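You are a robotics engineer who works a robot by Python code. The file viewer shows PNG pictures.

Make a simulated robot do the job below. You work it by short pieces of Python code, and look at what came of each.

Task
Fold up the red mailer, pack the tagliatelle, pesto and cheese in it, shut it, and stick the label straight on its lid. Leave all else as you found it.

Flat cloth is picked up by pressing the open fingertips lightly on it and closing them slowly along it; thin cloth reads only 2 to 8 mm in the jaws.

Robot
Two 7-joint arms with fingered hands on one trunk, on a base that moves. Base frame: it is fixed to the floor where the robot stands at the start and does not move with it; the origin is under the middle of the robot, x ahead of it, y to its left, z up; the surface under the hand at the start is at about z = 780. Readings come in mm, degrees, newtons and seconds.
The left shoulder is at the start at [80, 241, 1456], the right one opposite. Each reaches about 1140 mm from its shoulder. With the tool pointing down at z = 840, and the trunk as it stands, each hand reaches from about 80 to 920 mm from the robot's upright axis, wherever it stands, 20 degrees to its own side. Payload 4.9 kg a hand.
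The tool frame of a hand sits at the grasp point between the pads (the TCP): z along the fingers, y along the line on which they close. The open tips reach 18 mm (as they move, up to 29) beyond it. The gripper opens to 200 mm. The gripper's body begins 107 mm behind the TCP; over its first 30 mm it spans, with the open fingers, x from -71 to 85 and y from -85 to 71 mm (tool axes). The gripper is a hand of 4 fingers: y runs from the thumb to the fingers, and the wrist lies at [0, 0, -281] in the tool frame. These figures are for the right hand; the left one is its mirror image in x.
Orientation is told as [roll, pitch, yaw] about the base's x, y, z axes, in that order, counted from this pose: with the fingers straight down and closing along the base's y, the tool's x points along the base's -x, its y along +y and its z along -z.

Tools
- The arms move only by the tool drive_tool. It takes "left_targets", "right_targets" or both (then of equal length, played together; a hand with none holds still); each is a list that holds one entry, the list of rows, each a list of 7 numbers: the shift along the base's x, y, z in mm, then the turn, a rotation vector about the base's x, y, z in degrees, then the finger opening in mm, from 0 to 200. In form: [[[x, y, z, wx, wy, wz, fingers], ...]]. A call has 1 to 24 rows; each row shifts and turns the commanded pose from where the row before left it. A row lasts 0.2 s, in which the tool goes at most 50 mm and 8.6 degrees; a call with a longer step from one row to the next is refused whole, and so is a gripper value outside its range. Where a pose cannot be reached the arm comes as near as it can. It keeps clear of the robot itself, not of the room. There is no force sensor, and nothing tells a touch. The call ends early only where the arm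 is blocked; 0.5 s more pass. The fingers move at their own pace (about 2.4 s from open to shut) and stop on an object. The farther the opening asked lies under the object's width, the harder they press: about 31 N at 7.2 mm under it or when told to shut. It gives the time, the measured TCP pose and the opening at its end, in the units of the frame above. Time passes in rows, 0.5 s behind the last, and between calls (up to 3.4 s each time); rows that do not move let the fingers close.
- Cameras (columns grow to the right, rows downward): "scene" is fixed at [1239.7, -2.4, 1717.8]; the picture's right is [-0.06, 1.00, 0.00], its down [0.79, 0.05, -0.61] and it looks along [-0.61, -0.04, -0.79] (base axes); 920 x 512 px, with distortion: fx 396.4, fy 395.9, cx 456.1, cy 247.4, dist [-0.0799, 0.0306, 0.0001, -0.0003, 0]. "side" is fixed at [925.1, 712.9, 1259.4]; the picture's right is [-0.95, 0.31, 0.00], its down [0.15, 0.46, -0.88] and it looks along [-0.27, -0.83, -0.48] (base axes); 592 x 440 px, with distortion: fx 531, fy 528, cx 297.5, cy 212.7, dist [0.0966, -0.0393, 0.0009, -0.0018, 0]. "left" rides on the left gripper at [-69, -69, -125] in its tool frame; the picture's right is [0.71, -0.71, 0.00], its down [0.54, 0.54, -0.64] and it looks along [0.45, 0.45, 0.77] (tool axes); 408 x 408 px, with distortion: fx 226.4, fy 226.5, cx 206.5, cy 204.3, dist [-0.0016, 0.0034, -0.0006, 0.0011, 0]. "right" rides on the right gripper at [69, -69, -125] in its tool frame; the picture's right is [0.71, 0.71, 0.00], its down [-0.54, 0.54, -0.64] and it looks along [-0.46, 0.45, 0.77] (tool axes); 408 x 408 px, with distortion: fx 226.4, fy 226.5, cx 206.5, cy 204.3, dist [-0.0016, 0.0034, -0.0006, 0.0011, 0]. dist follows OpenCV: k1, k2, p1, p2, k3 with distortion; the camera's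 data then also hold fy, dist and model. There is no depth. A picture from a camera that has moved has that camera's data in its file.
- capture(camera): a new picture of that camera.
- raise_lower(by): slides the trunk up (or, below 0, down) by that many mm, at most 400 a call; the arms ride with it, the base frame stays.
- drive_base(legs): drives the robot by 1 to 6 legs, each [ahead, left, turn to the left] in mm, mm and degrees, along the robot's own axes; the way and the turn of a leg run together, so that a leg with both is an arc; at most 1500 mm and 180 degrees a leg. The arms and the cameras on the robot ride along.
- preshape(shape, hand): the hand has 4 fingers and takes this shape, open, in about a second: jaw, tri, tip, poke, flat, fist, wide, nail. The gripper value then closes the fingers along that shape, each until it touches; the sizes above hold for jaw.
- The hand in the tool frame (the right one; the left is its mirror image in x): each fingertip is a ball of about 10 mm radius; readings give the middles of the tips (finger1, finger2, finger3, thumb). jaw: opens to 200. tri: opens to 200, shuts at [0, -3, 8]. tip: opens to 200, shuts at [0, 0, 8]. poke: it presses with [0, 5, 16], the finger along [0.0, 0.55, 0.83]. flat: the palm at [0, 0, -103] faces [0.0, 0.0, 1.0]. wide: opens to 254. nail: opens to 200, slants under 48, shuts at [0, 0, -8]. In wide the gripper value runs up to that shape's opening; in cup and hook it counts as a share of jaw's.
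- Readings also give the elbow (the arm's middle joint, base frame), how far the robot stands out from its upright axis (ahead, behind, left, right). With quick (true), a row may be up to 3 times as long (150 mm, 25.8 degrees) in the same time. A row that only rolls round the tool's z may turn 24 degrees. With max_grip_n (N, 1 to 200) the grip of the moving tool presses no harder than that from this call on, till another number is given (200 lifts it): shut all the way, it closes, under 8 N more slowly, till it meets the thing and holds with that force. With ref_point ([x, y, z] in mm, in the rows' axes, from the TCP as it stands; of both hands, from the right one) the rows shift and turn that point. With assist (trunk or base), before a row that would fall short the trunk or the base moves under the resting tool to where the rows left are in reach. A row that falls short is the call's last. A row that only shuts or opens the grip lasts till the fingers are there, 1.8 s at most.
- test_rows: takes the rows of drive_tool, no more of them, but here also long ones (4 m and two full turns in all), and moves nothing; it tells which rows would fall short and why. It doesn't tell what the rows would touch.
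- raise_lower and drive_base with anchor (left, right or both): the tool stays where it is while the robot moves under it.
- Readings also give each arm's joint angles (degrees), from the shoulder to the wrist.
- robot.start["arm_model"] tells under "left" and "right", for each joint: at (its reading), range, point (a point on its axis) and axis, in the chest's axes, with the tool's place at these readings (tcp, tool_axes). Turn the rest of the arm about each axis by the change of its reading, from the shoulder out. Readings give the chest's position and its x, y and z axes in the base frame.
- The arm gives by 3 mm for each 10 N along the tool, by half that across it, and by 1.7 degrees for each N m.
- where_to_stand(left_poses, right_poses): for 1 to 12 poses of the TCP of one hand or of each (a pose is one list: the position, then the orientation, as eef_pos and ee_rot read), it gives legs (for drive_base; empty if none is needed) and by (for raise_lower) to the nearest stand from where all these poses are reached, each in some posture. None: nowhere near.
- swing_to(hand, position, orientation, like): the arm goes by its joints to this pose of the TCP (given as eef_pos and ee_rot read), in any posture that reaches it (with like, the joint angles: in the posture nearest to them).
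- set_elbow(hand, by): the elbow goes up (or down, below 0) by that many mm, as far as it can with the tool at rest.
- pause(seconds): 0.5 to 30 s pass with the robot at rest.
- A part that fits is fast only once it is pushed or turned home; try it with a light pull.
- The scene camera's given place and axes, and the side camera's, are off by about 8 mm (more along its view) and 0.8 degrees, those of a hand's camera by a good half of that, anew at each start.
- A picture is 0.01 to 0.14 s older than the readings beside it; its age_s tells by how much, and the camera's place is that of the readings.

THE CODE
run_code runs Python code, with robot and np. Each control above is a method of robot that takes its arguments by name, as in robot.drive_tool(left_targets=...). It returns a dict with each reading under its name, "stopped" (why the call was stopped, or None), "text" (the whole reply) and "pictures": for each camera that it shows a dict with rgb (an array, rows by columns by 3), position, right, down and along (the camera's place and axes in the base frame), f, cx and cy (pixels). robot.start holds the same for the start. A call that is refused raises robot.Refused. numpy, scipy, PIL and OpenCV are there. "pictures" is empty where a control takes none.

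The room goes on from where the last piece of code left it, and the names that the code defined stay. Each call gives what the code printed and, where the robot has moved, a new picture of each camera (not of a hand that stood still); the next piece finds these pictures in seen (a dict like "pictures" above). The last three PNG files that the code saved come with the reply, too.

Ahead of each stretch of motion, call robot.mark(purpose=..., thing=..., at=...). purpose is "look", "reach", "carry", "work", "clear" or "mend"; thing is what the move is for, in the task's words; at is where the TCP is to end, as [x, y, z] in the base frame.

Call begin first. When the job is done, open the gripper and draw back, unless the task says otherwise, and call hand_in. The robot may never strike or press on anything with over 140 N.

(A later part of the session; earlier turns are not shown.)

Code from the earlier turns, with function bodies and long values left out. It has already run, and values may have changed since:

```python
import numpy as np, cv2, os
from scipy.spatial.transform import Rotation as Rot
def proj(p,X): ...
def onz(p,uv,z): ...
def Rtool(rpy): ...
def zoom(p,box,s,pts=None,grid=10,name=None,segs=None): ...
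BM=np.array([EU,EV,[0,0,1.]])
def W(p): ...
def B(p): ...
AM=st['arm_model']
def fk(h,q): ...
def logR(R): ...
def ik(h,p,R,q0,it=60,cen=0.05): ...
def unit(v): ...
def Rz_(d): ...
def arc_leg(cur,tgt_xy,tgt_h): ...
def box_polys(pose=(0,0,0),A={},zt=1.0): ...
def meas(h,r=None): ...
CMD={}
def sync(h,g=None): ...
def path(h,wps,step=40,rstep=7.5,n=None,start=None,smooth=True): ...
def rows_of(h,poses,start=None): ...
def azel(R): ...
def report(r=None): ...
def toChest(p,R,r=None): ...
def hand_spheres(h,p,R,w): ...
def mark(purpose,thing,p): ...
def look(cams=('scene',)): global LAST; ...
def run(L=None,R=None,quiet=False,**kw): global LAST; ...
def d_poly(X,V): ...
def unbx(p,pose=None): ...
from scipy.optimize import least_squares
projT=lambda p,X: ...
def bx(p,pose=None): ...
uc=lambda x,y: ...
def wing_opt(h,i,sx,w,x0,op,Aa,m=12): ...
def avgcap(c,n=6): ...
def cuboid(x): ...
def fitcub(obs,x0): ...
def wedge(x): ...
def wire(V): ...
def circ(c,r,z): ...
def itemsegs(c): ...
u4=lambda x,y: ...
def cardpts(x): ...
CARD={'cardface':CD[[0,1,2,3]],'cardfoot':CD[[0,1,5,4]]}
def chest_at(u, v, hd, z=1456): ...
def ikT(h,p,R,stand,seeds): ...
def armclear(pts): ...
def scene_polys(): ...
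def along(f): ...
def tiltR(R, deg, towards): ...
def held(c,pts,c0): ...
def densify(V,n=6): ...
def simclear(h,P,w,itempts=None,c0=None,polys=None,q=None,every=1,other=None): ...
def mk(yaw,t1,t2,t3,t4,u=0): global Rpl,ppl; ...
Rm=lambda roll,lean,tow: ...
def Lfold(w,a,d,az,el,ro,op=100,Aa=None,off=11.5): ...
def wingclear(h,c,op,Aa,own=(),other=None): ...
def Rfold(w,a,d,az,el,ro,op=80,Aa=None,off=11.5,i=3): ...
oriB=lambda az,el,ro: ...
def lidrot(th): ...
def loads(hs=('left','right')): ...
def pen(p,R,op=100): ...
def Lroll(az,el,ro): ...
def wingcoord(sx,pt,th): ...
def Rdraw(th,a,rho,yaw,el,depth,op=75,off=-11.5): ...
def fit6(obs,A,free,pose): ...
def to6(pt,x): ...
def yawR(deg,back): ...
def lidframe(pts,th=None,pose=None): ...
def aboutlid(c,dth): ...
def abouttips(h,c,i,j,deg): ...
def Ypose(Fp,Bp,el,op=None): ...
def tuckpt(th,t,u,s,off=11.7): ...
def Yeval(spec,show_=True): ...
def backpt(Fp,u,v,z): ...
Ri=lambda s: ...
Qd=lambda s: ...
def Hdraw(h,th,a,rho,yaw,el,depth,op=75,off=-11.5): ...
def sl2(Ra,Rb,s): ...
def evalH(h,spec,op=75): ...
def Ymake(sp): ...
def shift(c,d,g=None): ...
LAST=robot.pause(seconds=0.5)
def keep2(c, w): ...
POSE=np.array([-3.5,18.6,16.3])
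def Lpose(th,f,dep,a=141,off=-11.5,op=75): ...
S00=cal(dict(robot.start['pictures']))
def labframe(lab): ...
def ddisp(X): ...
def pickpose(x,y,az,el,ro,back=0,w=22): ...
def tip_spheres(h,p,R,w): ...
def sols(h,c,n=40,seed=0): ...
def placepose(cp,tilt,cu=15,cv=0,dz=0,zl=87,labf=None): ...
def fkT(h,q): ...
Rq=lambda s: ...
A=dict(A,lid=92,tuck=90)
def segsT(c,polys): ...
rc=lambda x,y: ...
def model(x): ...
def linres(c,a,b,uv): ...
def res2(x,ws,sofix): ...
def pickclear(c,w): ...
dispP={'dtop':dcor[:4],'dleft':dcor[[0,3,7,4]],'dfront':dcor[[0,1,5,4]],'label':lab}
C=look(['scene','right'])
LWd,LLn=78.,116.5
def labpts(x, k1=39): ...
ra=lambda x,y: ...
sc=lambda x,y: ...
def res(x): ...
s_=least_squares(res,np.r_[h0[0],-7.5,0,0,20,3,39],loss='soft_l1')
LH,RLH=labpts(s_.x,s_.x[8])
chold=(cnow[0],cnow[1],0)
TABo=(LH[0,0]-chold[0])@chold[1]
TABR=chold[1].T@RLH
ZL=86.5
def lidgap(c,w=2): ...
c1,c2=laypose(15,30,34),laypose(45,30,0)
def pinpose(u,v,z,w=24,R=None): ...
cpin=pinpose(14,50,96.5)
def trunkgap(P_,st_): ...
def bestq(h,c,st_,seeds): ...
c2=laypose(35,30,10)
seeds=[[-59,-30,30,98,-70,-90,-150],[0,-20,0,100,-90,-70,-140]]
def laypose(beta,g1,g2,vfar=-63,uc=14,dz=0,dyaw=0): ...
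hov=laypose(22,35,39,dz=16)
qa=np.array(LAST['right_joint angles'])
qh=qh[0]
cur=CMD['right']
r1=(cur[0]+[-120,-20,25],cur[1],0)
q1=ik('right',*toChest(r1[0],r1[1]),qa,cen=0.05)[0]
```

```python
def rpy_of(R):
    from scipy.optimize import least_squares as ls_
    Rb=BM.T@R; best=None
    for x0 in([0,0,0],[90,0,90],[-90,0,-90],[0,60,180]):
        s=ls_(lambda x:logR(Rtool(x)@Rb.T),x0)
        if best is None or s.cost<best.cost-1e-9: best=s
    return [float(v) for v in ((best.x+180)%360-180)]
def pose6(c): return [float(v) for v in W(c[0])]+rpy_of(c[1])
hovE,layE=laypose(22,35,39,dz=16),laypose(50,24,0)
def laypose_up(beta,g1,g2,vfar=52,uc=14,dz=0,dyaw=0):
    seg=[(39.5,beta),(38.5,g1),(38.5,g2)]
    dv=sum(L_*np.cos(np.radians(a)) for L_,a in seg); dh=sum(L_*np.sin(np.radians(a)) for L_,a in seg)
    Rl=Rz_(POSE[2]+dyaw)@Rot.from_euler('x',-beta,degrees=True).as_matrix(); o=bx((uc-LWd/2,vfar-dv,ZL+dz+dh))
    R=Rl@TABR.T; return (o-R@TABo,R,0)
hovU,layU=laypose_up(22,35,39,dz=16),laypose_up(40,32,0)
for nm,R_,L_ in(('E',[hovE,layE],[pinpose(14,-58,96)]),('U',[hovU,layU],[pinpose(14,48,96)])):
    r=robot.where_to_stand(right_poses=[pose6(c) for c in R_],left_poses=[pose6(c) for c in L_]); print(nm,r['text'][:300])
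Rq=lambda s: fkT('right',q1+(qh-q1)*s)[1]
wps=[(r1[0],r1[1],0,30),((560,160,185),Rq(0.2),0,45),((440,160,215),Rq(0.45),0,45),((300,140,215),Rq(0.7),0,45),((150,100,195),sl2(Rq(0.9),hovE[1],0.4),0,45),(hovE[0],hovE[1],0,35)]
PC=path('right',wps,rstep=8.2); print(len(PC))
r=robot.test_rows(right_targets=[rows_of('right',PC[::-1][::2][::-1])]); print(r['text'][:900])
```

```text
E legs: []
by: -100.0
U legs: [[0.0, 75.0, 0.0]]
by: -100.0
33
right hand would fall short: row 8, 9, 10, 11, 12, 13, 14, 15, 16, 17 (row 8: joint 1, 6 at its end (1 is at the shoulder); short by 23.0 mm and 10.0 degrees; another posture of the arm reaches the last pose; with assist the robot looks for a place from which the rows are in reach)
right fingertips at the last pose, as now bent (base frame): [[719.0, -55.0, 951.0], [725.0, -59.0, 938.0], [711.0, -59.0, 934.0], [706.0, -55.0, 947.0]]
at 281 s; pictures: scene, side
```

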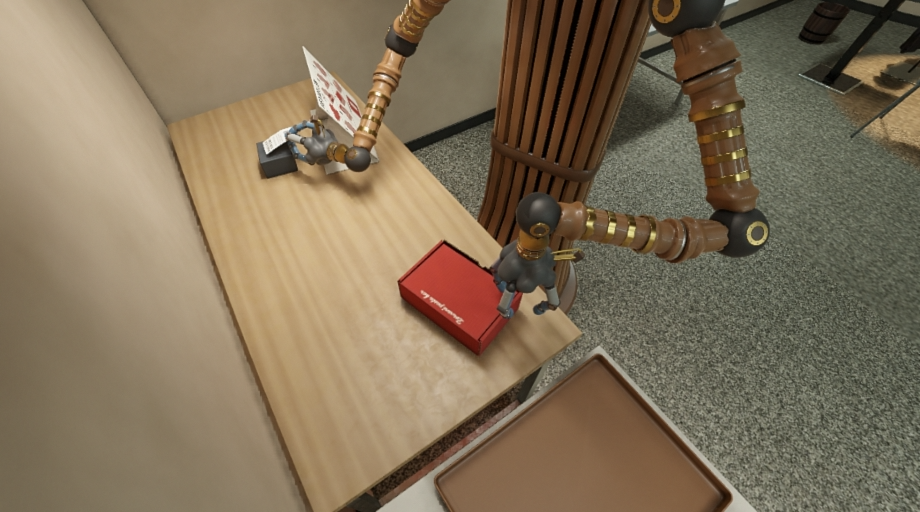

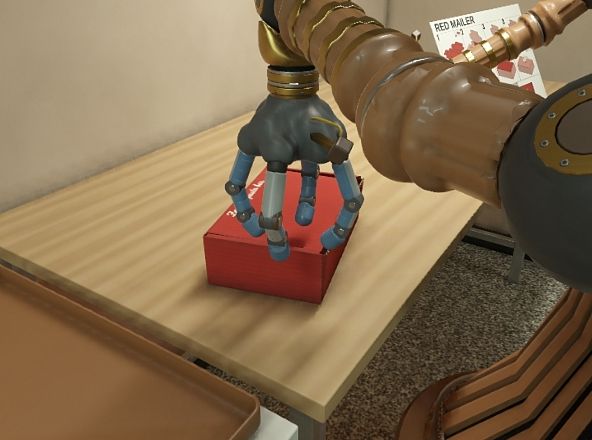

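```python
laypose=laypose_up
hov,lay=laypose(22,35,39,dz=16),laypose(37,37,0); print(unbx(lay[0]).round(),lidgap(lay))
cpin=pinpose(14,48,96.5,34)
seeds=[[-59,-30,30,98,-70,-90,-150]]
outp=[]
for st_ in[(u,v,hd) for u in(-200,-260,-320) for v in(-540,-590,-640) for hd in(0,12,25.6)]:
    b2=bestq('right',lay,st_,seeds)
    q,ep,er,P_,m=ikT('left',cpin[0],cpin[1],st_,[LAST['left_joint angles']])
    print(st_,b2,'L',q.round().astype(int).tolist(),round(ep),P_[3].round().tolist())
```

```text
[-11. -42. 129.] 3.6
(-200, -540, 0) (9, [-92, -21, 35, 109, -59, -103, -163], 52, [162.0, -436.0, 247.0]) L [-3, 63, -91, 70, 65, -80, -43] 0 [-384.0, -70.0, 475.0]
(-200, -540, 12) (9, [-73, -26, 25, 114, -60, -106, -160], 61, [175.0, -412.0, 257.0]) L [-21, 63, -85, 56, 65, -79, -53] 0 [-356.0, -128.0, 479.0]
(-200, -540, 25.6) (11, [-48, -31, 14, 118, -63, -104, -159], 60, [171.0, -416.0, 272.0]) L [-42, 64, -74, 37, 62, -78, -66] 0 [-300.0, -202.0, 489.0]
(-200, -590, 0) (6, [-96, -17, 45, 105, -59, -97, -166], 65, [136.0, -474.0, 241.0]) L [-7, 63, -86, 59, 65, -79, -52] 0 [-360.0, -123.0, 478.0]
(-200, -590, 12) (9, [-87, -26, 39, 110, -55, -106, -160], 89, [173.0, -416.0, 259.0]) L [-27, 63, -76, 41, 63, -78, -63] 0 [-313.0, -189.0, 486.0]
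(-200, -590, 25.6) (10, [-49, -28, 21, 115, -62, -100, -162], 69, [150.0, -452.0, 262.0]) L [-54, 68, -61, 10, 58, -71, -81] 8 [-223.0, -276.0, 527.0]
(-200, -640, 0) (2, [-97, -11, 55, 100, -62, -89, -170], 46, [90.0, -523.0, 233.0]) L [-12, 63, -79, 45, 63, -79, -62] 0 [-320.0, -181.0, 484.0]
(-200, -640, 12) (11, [-95, -25, 51, 106, -52, -103, -161], 90, [159.0, -439.0, 259.0]) L [-42, 68, -60, 8, 58, -71, -82] 4 [-215.0, -270.0, 531.0]
(-200, -640, 25.6) (10, [-62, -27, 34, 112, -56, -100, -162], 81, [149.0, -453.0, 261.0]) L [-55, 70, -63, 4, 62, -67, -85] 37 [-212.0, -328.0, 539.0]
(-260, -540, 0) (12, [-92, -29, 36, 112, -54, -103, -160], 84, [161.0, -433.0, 269.0]) L [-13, 63, -86, 59, 65, -79, -46] 0 [-378.0, -84.0, 478.0]
(-260, -540, 12) (11, [-62, -31, 21, 117, -60, -98, -161], 75, [145.0, -457.0, 271.0]) L [-32, 63, -77, 42, 63, -79, -57] 0 [-339.0, -154.0, 485.0]
(-260, -540, 25.6) (13, [-39, -37, 13, 121, -63, -96, -159], 71, [135.0, -465.0, 293.0]) L [-58, 67, -61, 14, 57, -73, -74] 5 [-262.0, -243.0, 520.0]
(-260, -590, 0) (10, [-97, -26, 45, 108, -53, -98, -162], 94, [141.0, -464.0, 262.0]) L [-18, 63, -79, 46, 63, -79, -55] 0 [-346.0, -144.0, 483.0]
(-260, -590, 12) (11, [-73, -29, 33, 113, -55, -98, -161], 93, [143.0, -461.0, 269.0]) L [-46, 67, -60, 11, 57, -73, -75] 2 [-252.0, -240.0, 525.0]
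(-260, -590, 25.6) (13, [-50, -35, 24, 118, -57, -97, -159], 86, [139.0, -461.0, 286.0]) L [-58, 69, -65, 10, 62, -68, -77] 27 [-259.0, -291.0, 530.0]
(-260, -640, 0) (6, [-100, -21, 55, 103, -54, -92, -166], 80, [106.0, -506.0, 251.0]) L [-29, 65, -64, 21, 58, -76, -71] 0 [-274.0, -221.0, 508.0]
(-260, -640, 12) (12, [-93, -33, 47, 109, -46, -103, -157], 115, [160.0, -431.0, 287.0]) L [-48, 70, -61, 2, 60, -67, -81] 27 [-235.0, -295.0, 543.0]
(-260, -640, 25.6) (13, [-61, -34, 35, 114, -52, -98, -159], 98, [140.0, -460.0, 285.0]) L [-57, 69, -64, 7, 62, -65, -80] 56 [-259.0, -339.0, 536.0]
(-320, -540, 0) (14, [-91, -37, 35, 115, -49, -101, -156], 115, [155.0, -435.0, 298.0]) L [-25, 63, -78, 43, 63, -79, -51] 0 [-362.0, -116.0, 484.0]
(-320, -540, 12) (14, [-62, -38, 24, 119, -56, -96, -158], 106, [132.0, -466.0, 298.0]) L [-51, 67, -60, 11, 56, -73, -69] 3 [-282.0, -216.0, 525.0]
(-320, -540, 25.6) (17, [-40, -44, 17, 123, -59, -92, -155], 90, [120.0, -472.0, 324.0]) L [-60, 67, -64, 17, 58, -70, -69] 27 [-311.0, -253.0, 517.0]
(-320, -590, 0) (11, [-96, -34, 44, 111, -47, -98, -158], 118, [138.0, -461.0, 291.0]) L [-36, 66, -62, 17, 57, -75, -67] 0 [-292.0, -201.0, 514.0]
(-320, -590, 12) (14, [-72, -36, 34, 115, -51, -96, -158], 113, [132.0, -468.0, 295.0]) L [-53, 70, -60, 2, 60, -67, -75] 27 [-267.0, -272.0, 543.0]
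(-320, -590, 25.6) (17, [-50, -42, 26, 120, -53, -94, -155], 102, [125.0, -469.0, 317.0]) L [-58, 67, -65, 17, 58, -67, -70] 50 [-321.0, -295.0, 518.0]
(-320, -640, 0) (7, [-100, -30, 53, 106, -47, -92, -161], 109, [111.0, -496.0, 278.0]) L [-32, 66, -64, 21, 57, -72, -67] 20 [-315.0, -234.0, 509.0]
(-320, -640, 12) (14, [-91, -41, 45, 111, -41, -101, -152], 136, [152.0, -430.0, 320.0]) L [-52, 70, -62, 2, 61, -64, -77] 49 [-277.0, -312.0, 544.0]
(-320, -640, 25.6) (17, [-60, -41, 36, 116, -48, -95, -155], 114, [127.0, -467.0, 315.0]) L [-59, 69, -65, 9, 63, -61, -76] 72 [-308.0, -349.0, 532.0]
at 281 s; pictures: none, as the robot has not moved
```

```python
print('side cam in scene picture',proj(C['scene'],S00['side']['position']).round())
fw=BM@np.array(LAST['chest axes'])[0]; hd0=np.degrees(np.arctan2(fw[1],fw[0]))-90; c0_=B(LAST['chest position']); st0=np.r_[c0_[:2]-(Rz_(hd0)@[-6,0,0])[:2],hd0]; print(st0.round(1))
st1=np.array([-245.,-535,0])
def premap(c):
    Q=Rz_(st0[2]-st1[2]); return (Q@(c[0]-[st1[0],st1[1],0])+[st0[0],st0[1],0],Q@c[1],c[2])
post=shift(hov,(35,15,25)); prd=premap(post); print(prd[0].round(),azel(prd[1]))
cur=CMD['right']
wps=[(cur[0]+[-45,-4,12],cur[1],0,22),(cur[0]+[-140,-5,40],sl2(cur[1],prd[1],0.06),0,38),((480,150,180),sl2(cur[1],prd[1],0.45),0,46),(prd[0],prd[1],0,42)]
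PC=path('right',wps); print(len(PC))
LHd=LH.reshape(-1,3); PO=dict(scene_polys(),**{k:v for k,v in dispP.items() if k!='label'})
q=simclear('right',PC,2,itempts=LHd,c0=chold,polys=PO,every=2)
ext=path('right',[premap(hov)[:2],premap(lay)[:2]],start=PC[-1])
simclear('right',ext,2,polys=CARD,q=q,every=2)
wait=(np.array([-228.,5,165]),oriB(90,90,45),60)
PLw=path('left',[(CMD['left'][0]+[-25,12,25],sl2(CMD['left'][1],wait[1],.2),60,20),(wait[0],wait[1],60,18)])
simclear('left',PLw,75,every=3)
r=robot.test_rows(right_targets=[rows_of('right',PC+ext)]); print(r['text'][:300])
```

```text
side cam in scene picture [954. 305.]
[ 234.8 -424.4   25.5]
[248. 178. 186.] [ 15.5  10.7 117.7]
14
0 [769, 162, 122] [('cardface', 17), ('dleft', 23)] item (17, 'dtop') arm (43, 'cardface') [-59, -48, 41, 99, -50, -99, -108] 0 [725, -257, 352]
2 [715, 160, 138] [('cardface', 27), ('disp', 59)] item (32, 'dtop') arm (87, 'cardface') [-58, -44, 39, 103, -54, -102, -113] 0 [705, -262, 334]
4 [637, 159, 159] [('cardface', 67), ('table', 97)] item (82, 'dleft') arm (139, 'cardface') [-57, -40, 36, 109, -60, -105, -121] 0 [675, -265, 311]
6 [545, 153, 174] [('table', 113), ('cardface', 128)] item (123, 'cardface') arm (158, 'R') [-60, -39, 30, 114, -65, -105, -129] 0 [668, -255, 306]
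8 [455, 150, 181] [('table', 123), ('F', 126)] item (136, 'z') arm (125, 'F') [-66, -37, 26, 116, -67, -106, -136] 0 [652, -231, 296]
10 [370, 156, 184] [('F', 110), ('R', 111)] item (133, 'z') arm (109, 'F') [-75, -34, 28, 117, -66, -105, -142] 0 [629, -195, 287]
12 [288, 169, 186] [('bR', 99), ('R', 99)] item (128, 'z') arm (105, 'F') [-86, -32, 33, 116, -63, -102, -148] 0 [600, -157, 280]
13 [248, 178, 186] [('bR', 83), ('R', 83)] item (126, 'z') arm (106, 'F') [-91, -31, 37, 116, -61, -99, -151] 0 [584, -143, 277]
0 [234, 149, 168] [('table', 122), ('wall', 374)] item  arm (160, 'cardface') [-90, -29, 33, 114, -64, -101, -149] 0 [571, -156, 268]
2 [233, 141, 140] [('table', 99), ('wall', 381)] item  arm (162, 'cardface') [-91, -28, 33, 112, -59, -102, -155] 0 [562, -156, 265]
3 [235, 141, 129] [('table', 90), ('wall', 382)] item  arm (160, 'cardface') [-92, -27, 35, 112, -55, -104, -160] 0 [559, -152, 264]
0 [-139, -66, 146] [('lid', 40), ('wL', 42)] item  arm (280, 'L') [62, 50, -106, 123, 47, -102, -42] 0 [-352, -411, 380]
3 [-177, -43, 161] [('bL', 56), ('L', 56)] item  arm (300, 'L') [62, 53, -102, 119, 51, -100, -62] 0 [-369, -405, 401]
6 [-215, -9, 165] [('L', 72), ('bL', 72)] item  arm (309, 'L') [59, 55, -97, 113, 55, -97, -85] 0 [-378, -389, 417]
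7 [-228, 5, 165] [('bL', 79), ('L', 79)] item  arm (312, 'L') [58, 56, -96, 110, 56, -96, -92] 0 [-380, -380, 423]
every row is in reach
right fingertips at the last pose, as now bent (base frame): [[605.0, -262.0, 919.0], [595.0, -260.0, 908.0], [606.0, -254.0, 901.0], [615.0, -255.0, 912.0]]
at 281 s; pictures: scene, side
```

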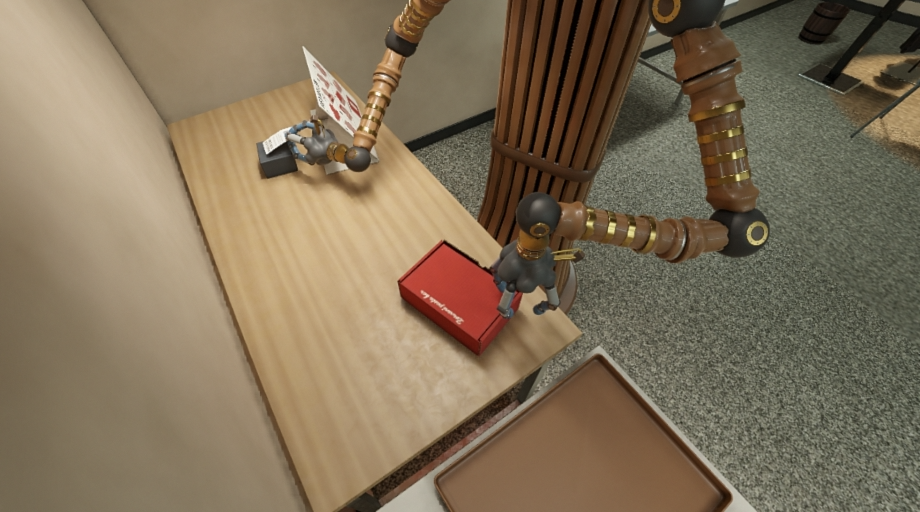

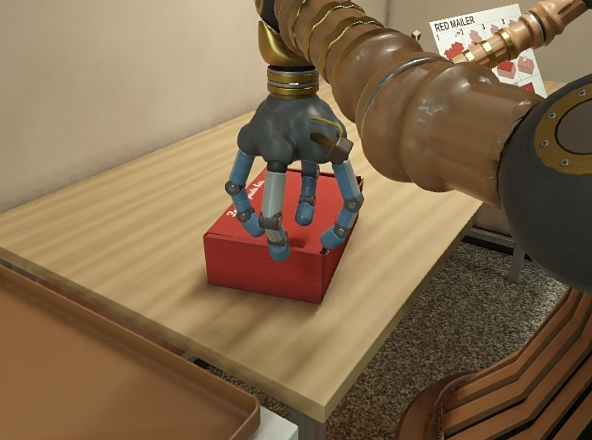

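```python
mark('carry','label',PC[-1][0])
run(PLw,PC)
C=look(['scene','right','side'])
cnow=meas('right'); Lh=held(cnow,LHd,chold).reshape(4,2,3)
def labpolys(L_): return {'s%d'%i:np.array([L_[i,0],L_[i,1],L_[i+1,1],L_[i+1,0]]) for i in range(3)}
zoom(C['scene'],(320,190,450,300),10,segs=segsT('scene',labpolys(Lh)),name='a.png',grid=10)
zoom(C['right'],(50,70,330,300),5,segs=segsT('right',labpolys(Lh)),name='b.png',grid=10)
```

```text
left pos [-227.7    2.2  162.5] err [ 0.3 -2.8 -2.5] roterr [ 0.1 -0.   0.1] azelroll [28.6 89.9 90. ] w 58.8 q [56.9, 65.3, -103.2, 111.5, 62.2, -87.6, -86.0] elbow [-418. -365.  480.]
   tips [[-245.9, -32.0, 153.3], [-193.1, -16.3, 155.1], [-208.4, 37.5, 154.0], [-262.3, 21.9, 154.5]]
right pos [245.7 176.9 190.9] err [-2.4 -1.1  5.1] roterr [0.  0.1 0. ] azelroll [ 15.5  10.7 117.8] w 21.3 q [-65.1, -24.7, 22.6, 117.1, -69.9, -86.6, -156.9] elbow [ 561. -233.  254.]
   tips [[251.7, 180.6, 199.4], [256.3, 176.5, 186.4], [242.8, 178.2, 182.4], [238.0, 181.6, 194.3]]
t 284.5 stopped None chest z 1455.5 {"left joints allow a turn about the tool's z of": [90.0, -280.0], "right joints allow a turn about the tool's z of": [330.0, -10.0]}
at 285 s; pictures: scene, right, left, side, a.png, b.png
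```

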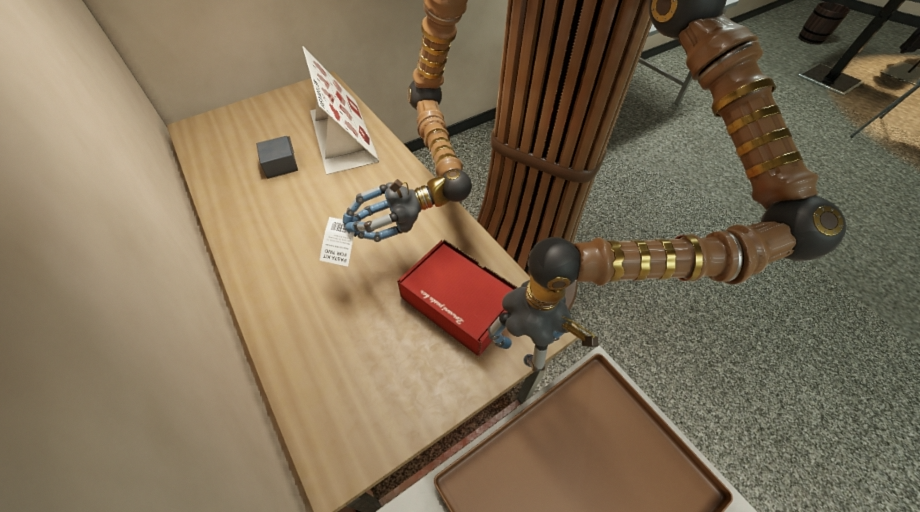

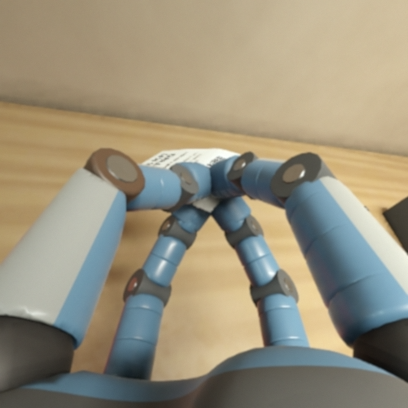

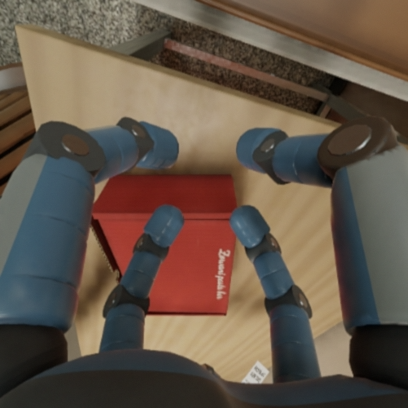

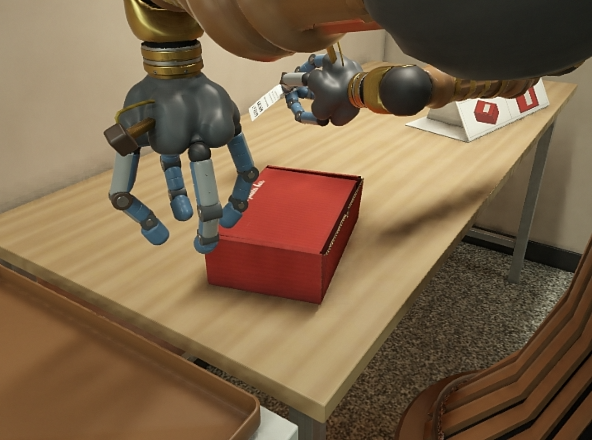

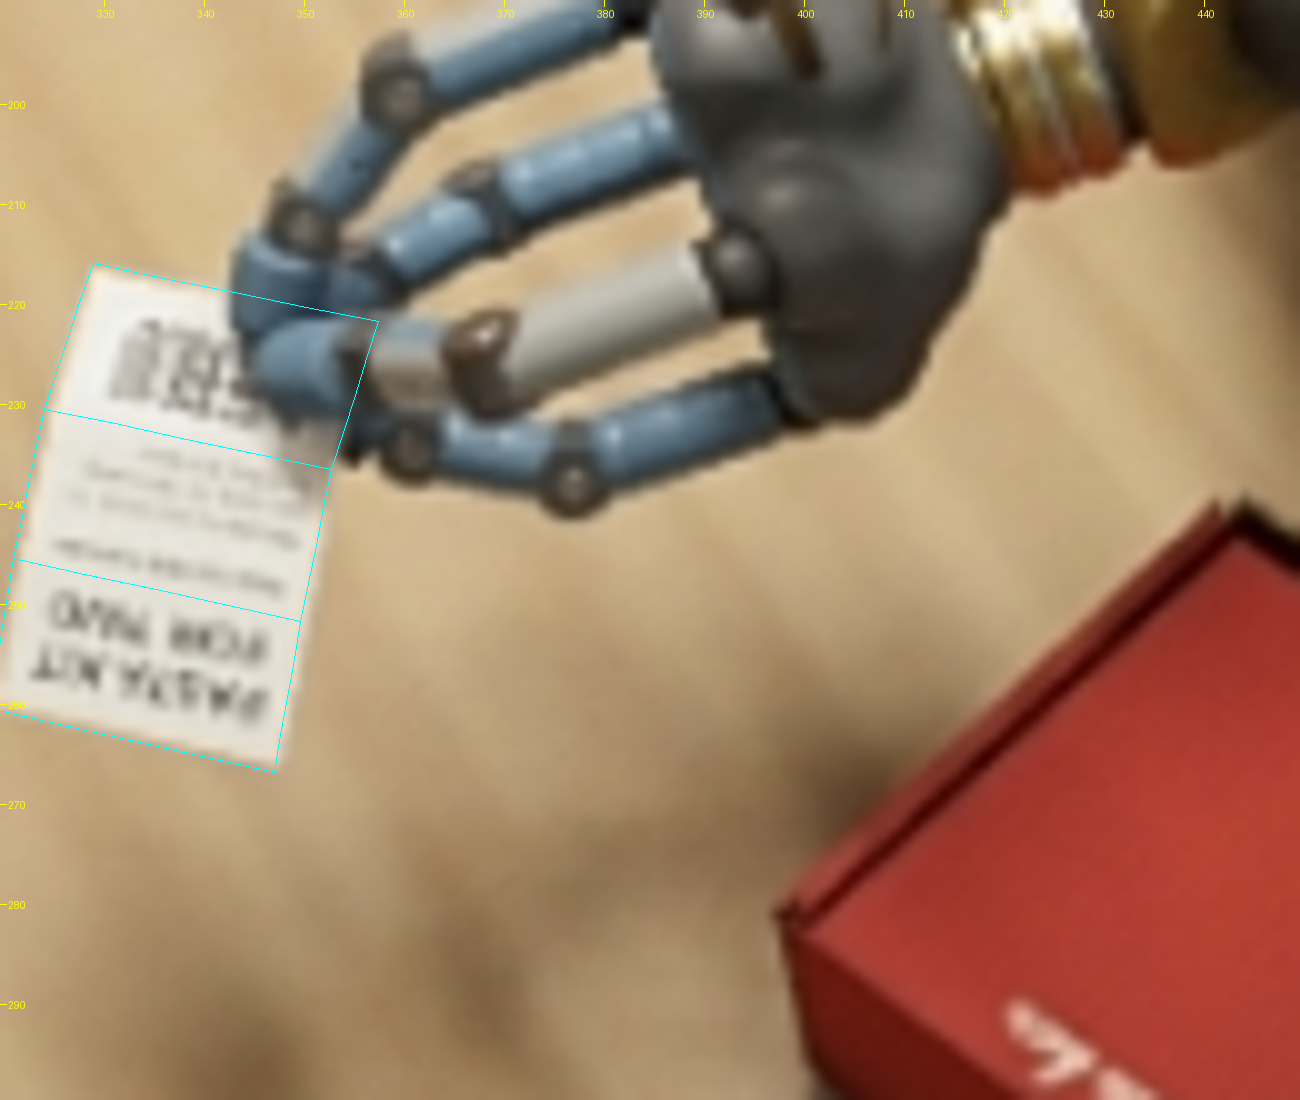

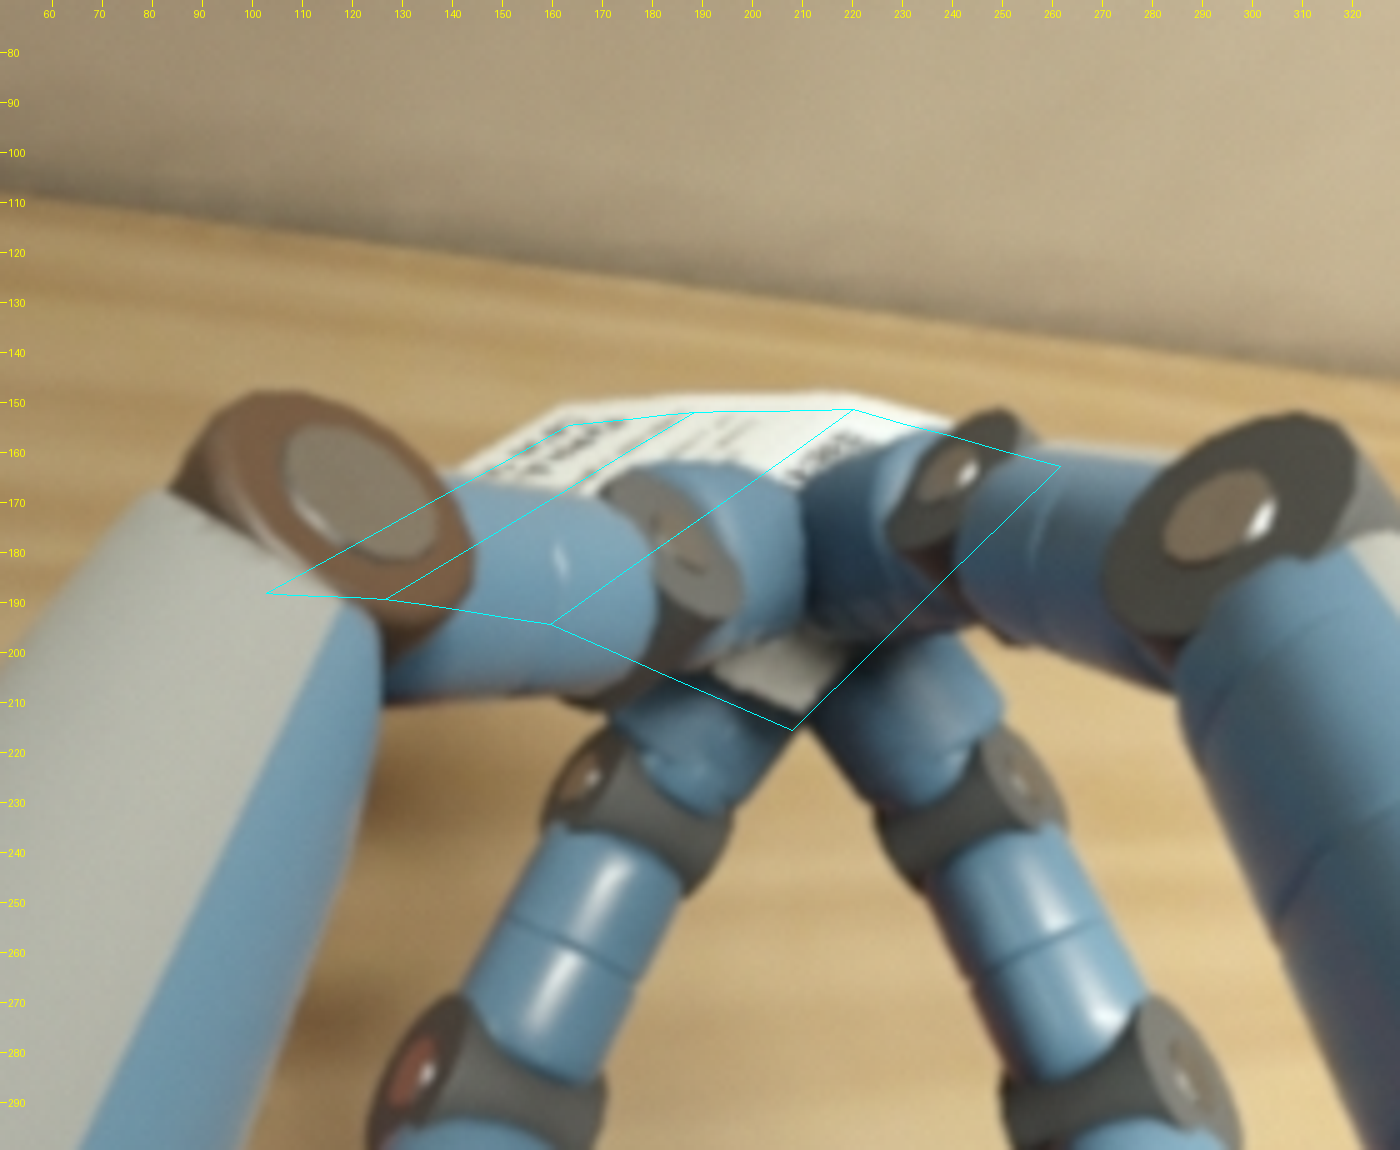

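```python
Cbox=look(['scene','side','left'])
leg=arc_leg(np.array([st0[0],st0[1],st0[2]+90]),st1[:2],st1[2]+90); print(np.round(leg,1))
mark('carry','label',post[0])
LAST=robot.drive_base(legs=[[float(v) for v in leg]],anchor='left'); print(LAST['stopped'],LAST['text'][:300])
sync('left',60); sync('right',0); report()
CA=np.array(LAST['chest axes']); CP=np.array(LAST['chest position']); print('chest',B(CP).round(),'want',post[0].round(),azel(post[1]))
C=look(['scene','right','side','left'])
cnow=meas('right'); Lh=held(cnow,LHd,chold).reshape(4,2,3)
zoom(C['scene'],(380,190,540,370),8,segs=segsT('scene',dict(labpolys(Lh),lid=box_polys(POSE,A)[0]['lid'])),name='a.png',grid=10)
```

```text
[ -2.  496.4 -25.5]
None time_s: 295.2
left_eef_pos: [887.6, 150.7, 942.9]
left_ee_rot: [-0.2, -0.1, 99.8]
left_gripper_width: 58.8
left_shape: jaw
left_fingertips: [[-38.8, 0.4, 9.1], [0.3, 39.2, 7.4], [40.2, 0.1, 8.6], [0.7, -39.8, 8.0]]
left_joint angles: [27.6, 54.4, -92.9, 107.1, 54.8, -97.7, -40.9]
left_elbow: [1119.0
left pos [-241.2   -2.4  162.9] err [0. 0. 0.] roterr [0. 0. 0.] azelroll [ -88.1   89.8 -153.4] w 58.8 q [27.6, 54.4, -92.9, 107.1, 54.8, -97.7, -40.9] elbow [-635. -128.  413.]
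   tips [[-259.4, -36.7, 153.9], [-206.6, -20.9, 155.4], [-221.9, 32.8, 154.2], [-275.9, 17.2, 155.0]]
right pos [ 14.   -0.9 189.5] err [0. 0. 0.] roterr [0. 0. 0.] azelroll [ 40.3  10.7 117.8] w 22.0 q [-65.1, -24.7, 22.6, 117.1, -69.9, -86.7, -156.9] elbow [ 125. -510.  254.]
   tips [[22.0, -0.4, 198.9], [23.4, -5.7, 185.0], [11.8, 1.5, 181.0], [8.9, 6.6, 192.9]]
t 295.2 stopped None chest z 1455.6 {}
chest [-259. -539.  676.] want [ 26.   3. 186.] [ 41.   10.7 117.7]
at 295 s; pictures: scene, right, left, side, a.png
```

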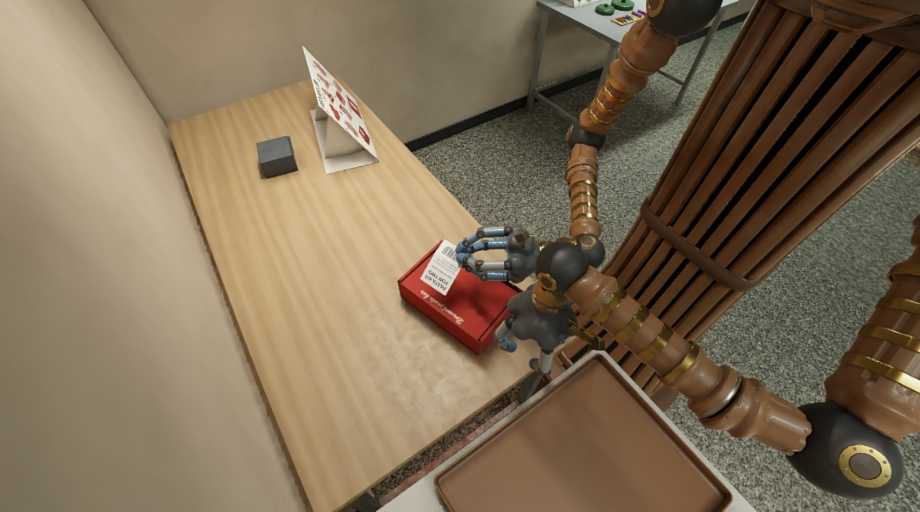

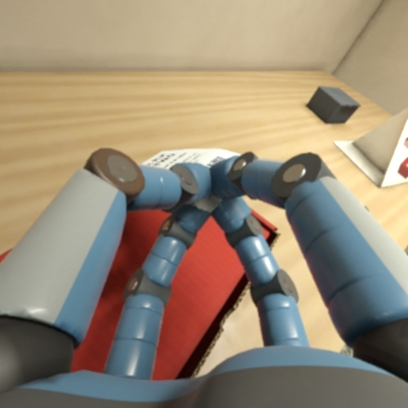

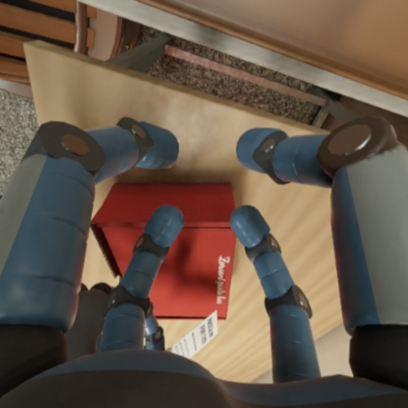

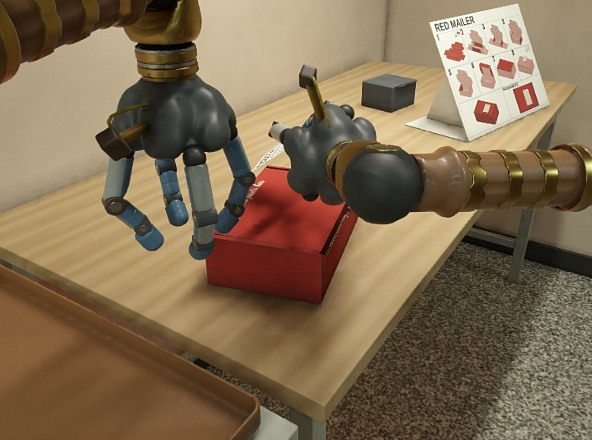

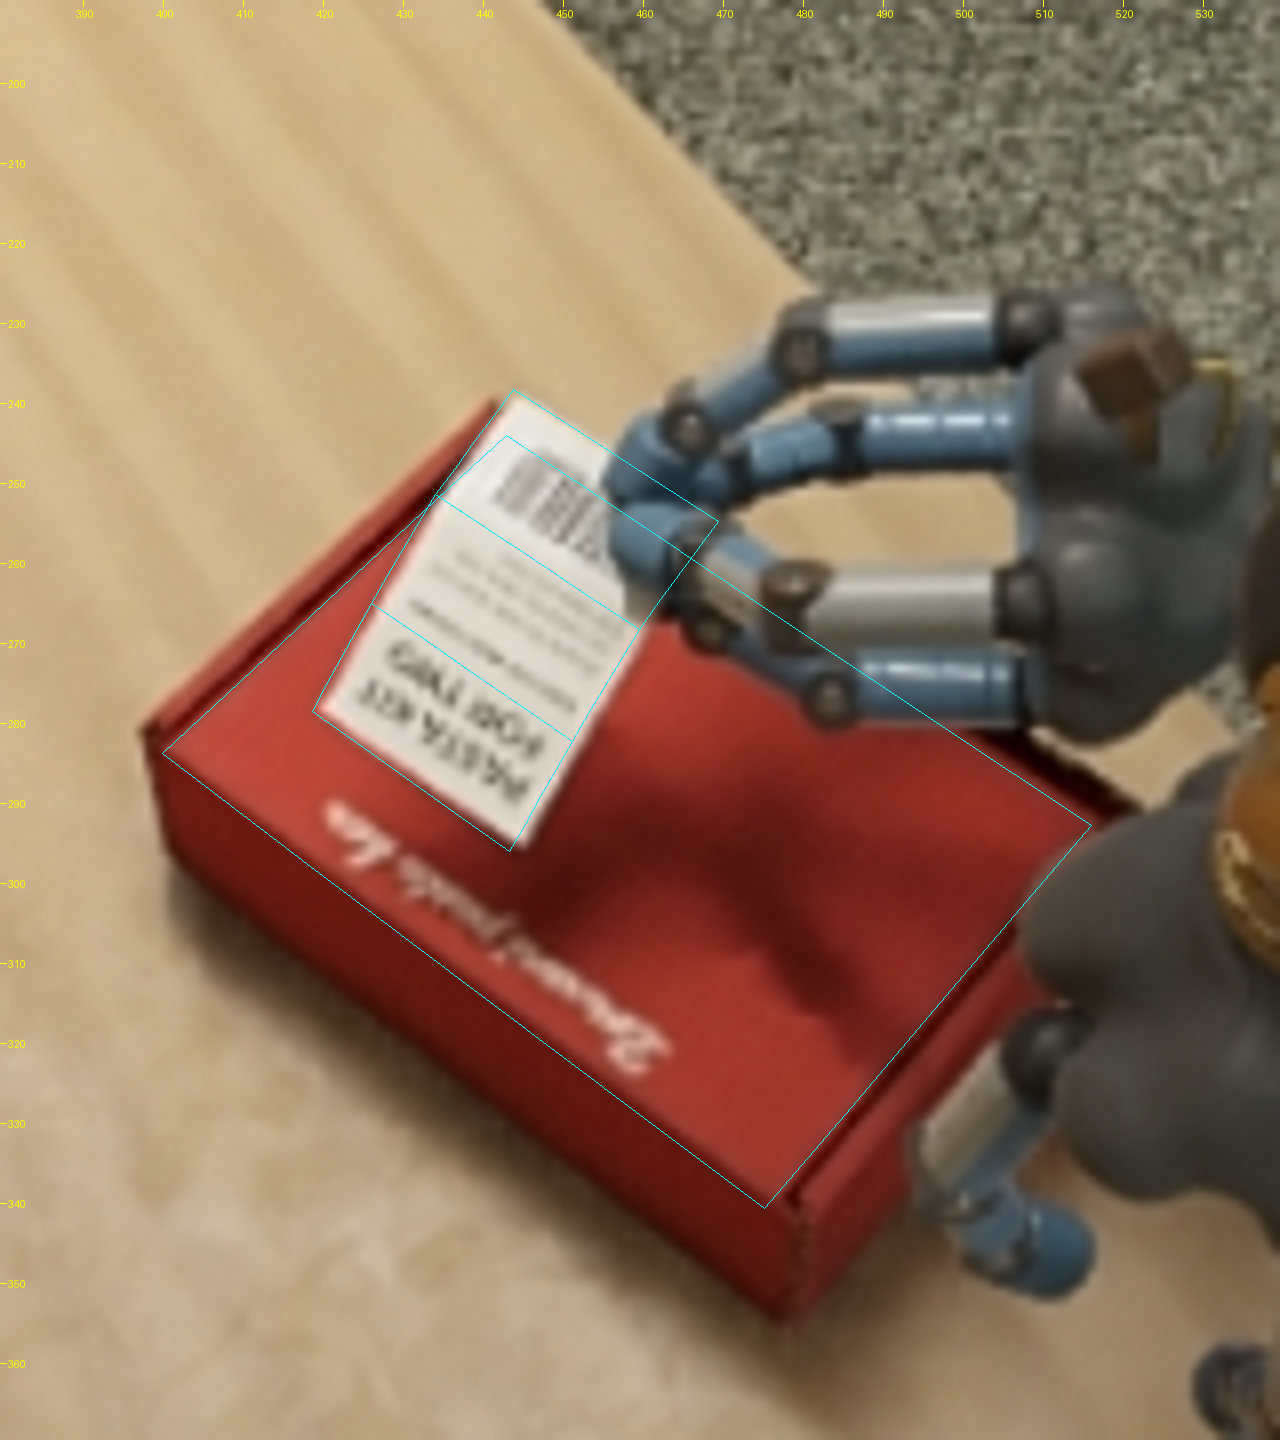

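```python
from scipy.ndimage import map_coordinates, gaussian_filter
def edgefit(cam,a,b,ch,sign=0,rng=3.0,n=20,lo=.08,hi=.92):
    img=gaussian_filter(ch(cam['rgb'].astype(float)),0.6); pts=[]
    pa,pb=projT(cam,a),projT(cam,b); nrm=unit(np.array([pb[1]-pa[1],pa[0]-pb[0]]))
    for s in np.linspace(lo,hi,n):
        p=projT(cam,a+(b-a)*s); t=np.arange(-rng,rng+.01,.1); X=p+t[:,None]*nrm
        g=np.gradient(map_coordinates(img,[X[:,1],X[:,0]],order=3)); g=np.abs(g) if sign==0 else g*sign
        k=g.argmax()
        if 2<k<len(t)-3: pts.append(X[k])
    return np.array(pts)
Rch=lambda im:im[:,:,0]; Gch=lambda im:im[:,:,1]
def lineon(cam,pts,z):
    X=np.array([unbx(B(onz(cam,p,780+z))) for p in pts]); return X
sc0=Cbox['scene']
for nm,a,b,ch,z,ax in[('back',(-115,85,86),(115,85,86),Rch,86,0),('backbot',(-125,88,0),(125,88,0),Gch,0,0),('Ftop',(20,-94,84),(120,-94,84),Gch,84,0),('Ftop2',(-110,-94,84),(-20,-94,84),Gch,84,0),('right',(132,-75,85),(132,75,85),Gch,85,1),('lidfront',(-100,-83,84),(115,-83,84),Rch,84,0)]:
    pts=edgefit(sc0,bx(a),bx(b),ch,rng=2.2); X=lineon(sc0,pts,z)
    k=np.polyfit(X[:,ax],X[:,1-ax],1); rs=X[:,1-ax]-np.polyval(k,X[:,ax]); print(nm,len(X),'ang',np.degrees(k[0]*(1 if ax==0 else -1)).round(2),'off',k[1].round(1),'rms',rs.std().round(2))
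C['scene']=avgcap('scene',6)
E={'far':(3,0,3,1),'l2':(2,0,3,0),'l1':(1,0,2,0),'r2':(2,1,3,1),'r1':(1,1,2,1),'r0':(0,1,1,1)}
EP={k:edgefit(C['scene'],Lh[v[0],v[1]],Lh[v[2],v[3]],Gch,rng=2.5,n=10) for k,v in E.items()}
EP['front']=edgefit(C['scene'],Lh[0,0],Lh[0,1],lambda im:im[:,:,2],rng=2.5,n=8,lo=.6,hi=.95); E['front']=(0,0,0,1)
Rl0=cnow[1]@TABR; e=Rot.from_matrix(Rl0).as_euler('ZYX',degrees=True); print('model tab yaw/roll/pitch',e.round(1))
def labpts2(o,R,a1,a2):
    ys=[(0,0),(39.5,0)]; a=0
    for da in(a1,a2):
        a+=np.radians(da); ys.append((ys[-1][0]+38.5*np.cos(a),ys[-1][1]-38.5*np.sin(a)))
    return np.array([[o+R@[xx,y,z] for xx in(0,LWd)] for y,z in ys])
def res(x):
    R=Rot.from_rotvec(np.radians(x[3:6])).as_matrix()@Rl0; L_=labpts2(Lh[0,0]+x[:3],R,x[6],x[7]); r=[]
    for k,v in E.items():
        for p in EP[k]: r+=[t/.3 for t in linres('scene',L_[v[0],v[1]],L_[v[2],v[3]],p)]
    for X,uv in((L_[1,1],(219,147.5)),(L_[3,1],(161.5,150.5)),(L_[0,0],(209,211.5))): r+=list((projT(C['right'],X)+[1,-2.8]-uv)/1.)
    return np.r_[r,x[:3]/3,x[3:6]/4]
s2=least_squares(res,[0,0,0,0,0,0,13,4],loss='soft_l1'); print(s2.x.round(1),s2.cost)
Rl1=Rot.from_rotvec(np.radians(s2.x[3:6])).as_matrix()@Rl0; L1=labpts2(Lh[0,0]+s2.x[:3],Rl1,*s2.x[6:]); print(Rot.from_matrix(Rl1).as_euler('ZYX',degrees=True).round(1),unbx(L1.reshape(-1,3)).round(1).tolist())
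zoom(C['side'],(200,100,380,320),6,segs=segsT('side',dict(labpolys(L1),lid=box_polys(POSE,A)[0]['lid'])),name='a.png',grid=10)
zoom(C['left'],(80,170,280,380),6,segs=segsT('left',dict(labpolys(L1),lid=box_polys(POSE,A)[0]['lid'])),name='b.png',grid=10)
```

```text
back 20 ang 0.34 off 86.2 rms 1.85
backbot 20 ang 0.58 off 85.4 rms 0.41
Ftop 20 ang -1.11 off -91.0 rms 0.54
Ftop2 20 ang 0.5 off -93.6 rms 0.61
right 20 ang 4.14 off 131.9 rms 1.97
lidfront 20 ang 0.36 off -82.6 rms 0.38
model tab yaw/roll/pitch [ 17.    0.  -21.9]
[-0.5 -2.9 -0.9  5.2  1.7  1.1 21.6  1.9] 14.334925336661616
[ 18.1   0.1 -16.4] [[-4.3, -34.2, 191.4], [73.7, -31.8, 191.3], [-5.5, 3.6, 180.3], [72.5, 6.1, 180.1], [-6.5, 34.0, 156.5], [71.5, 36.4, 156.4], [-7.5, 63.4, 131.8], [70.5, 65.9, 131.7]]
at 295 s; pictures: a.png, b.png
```

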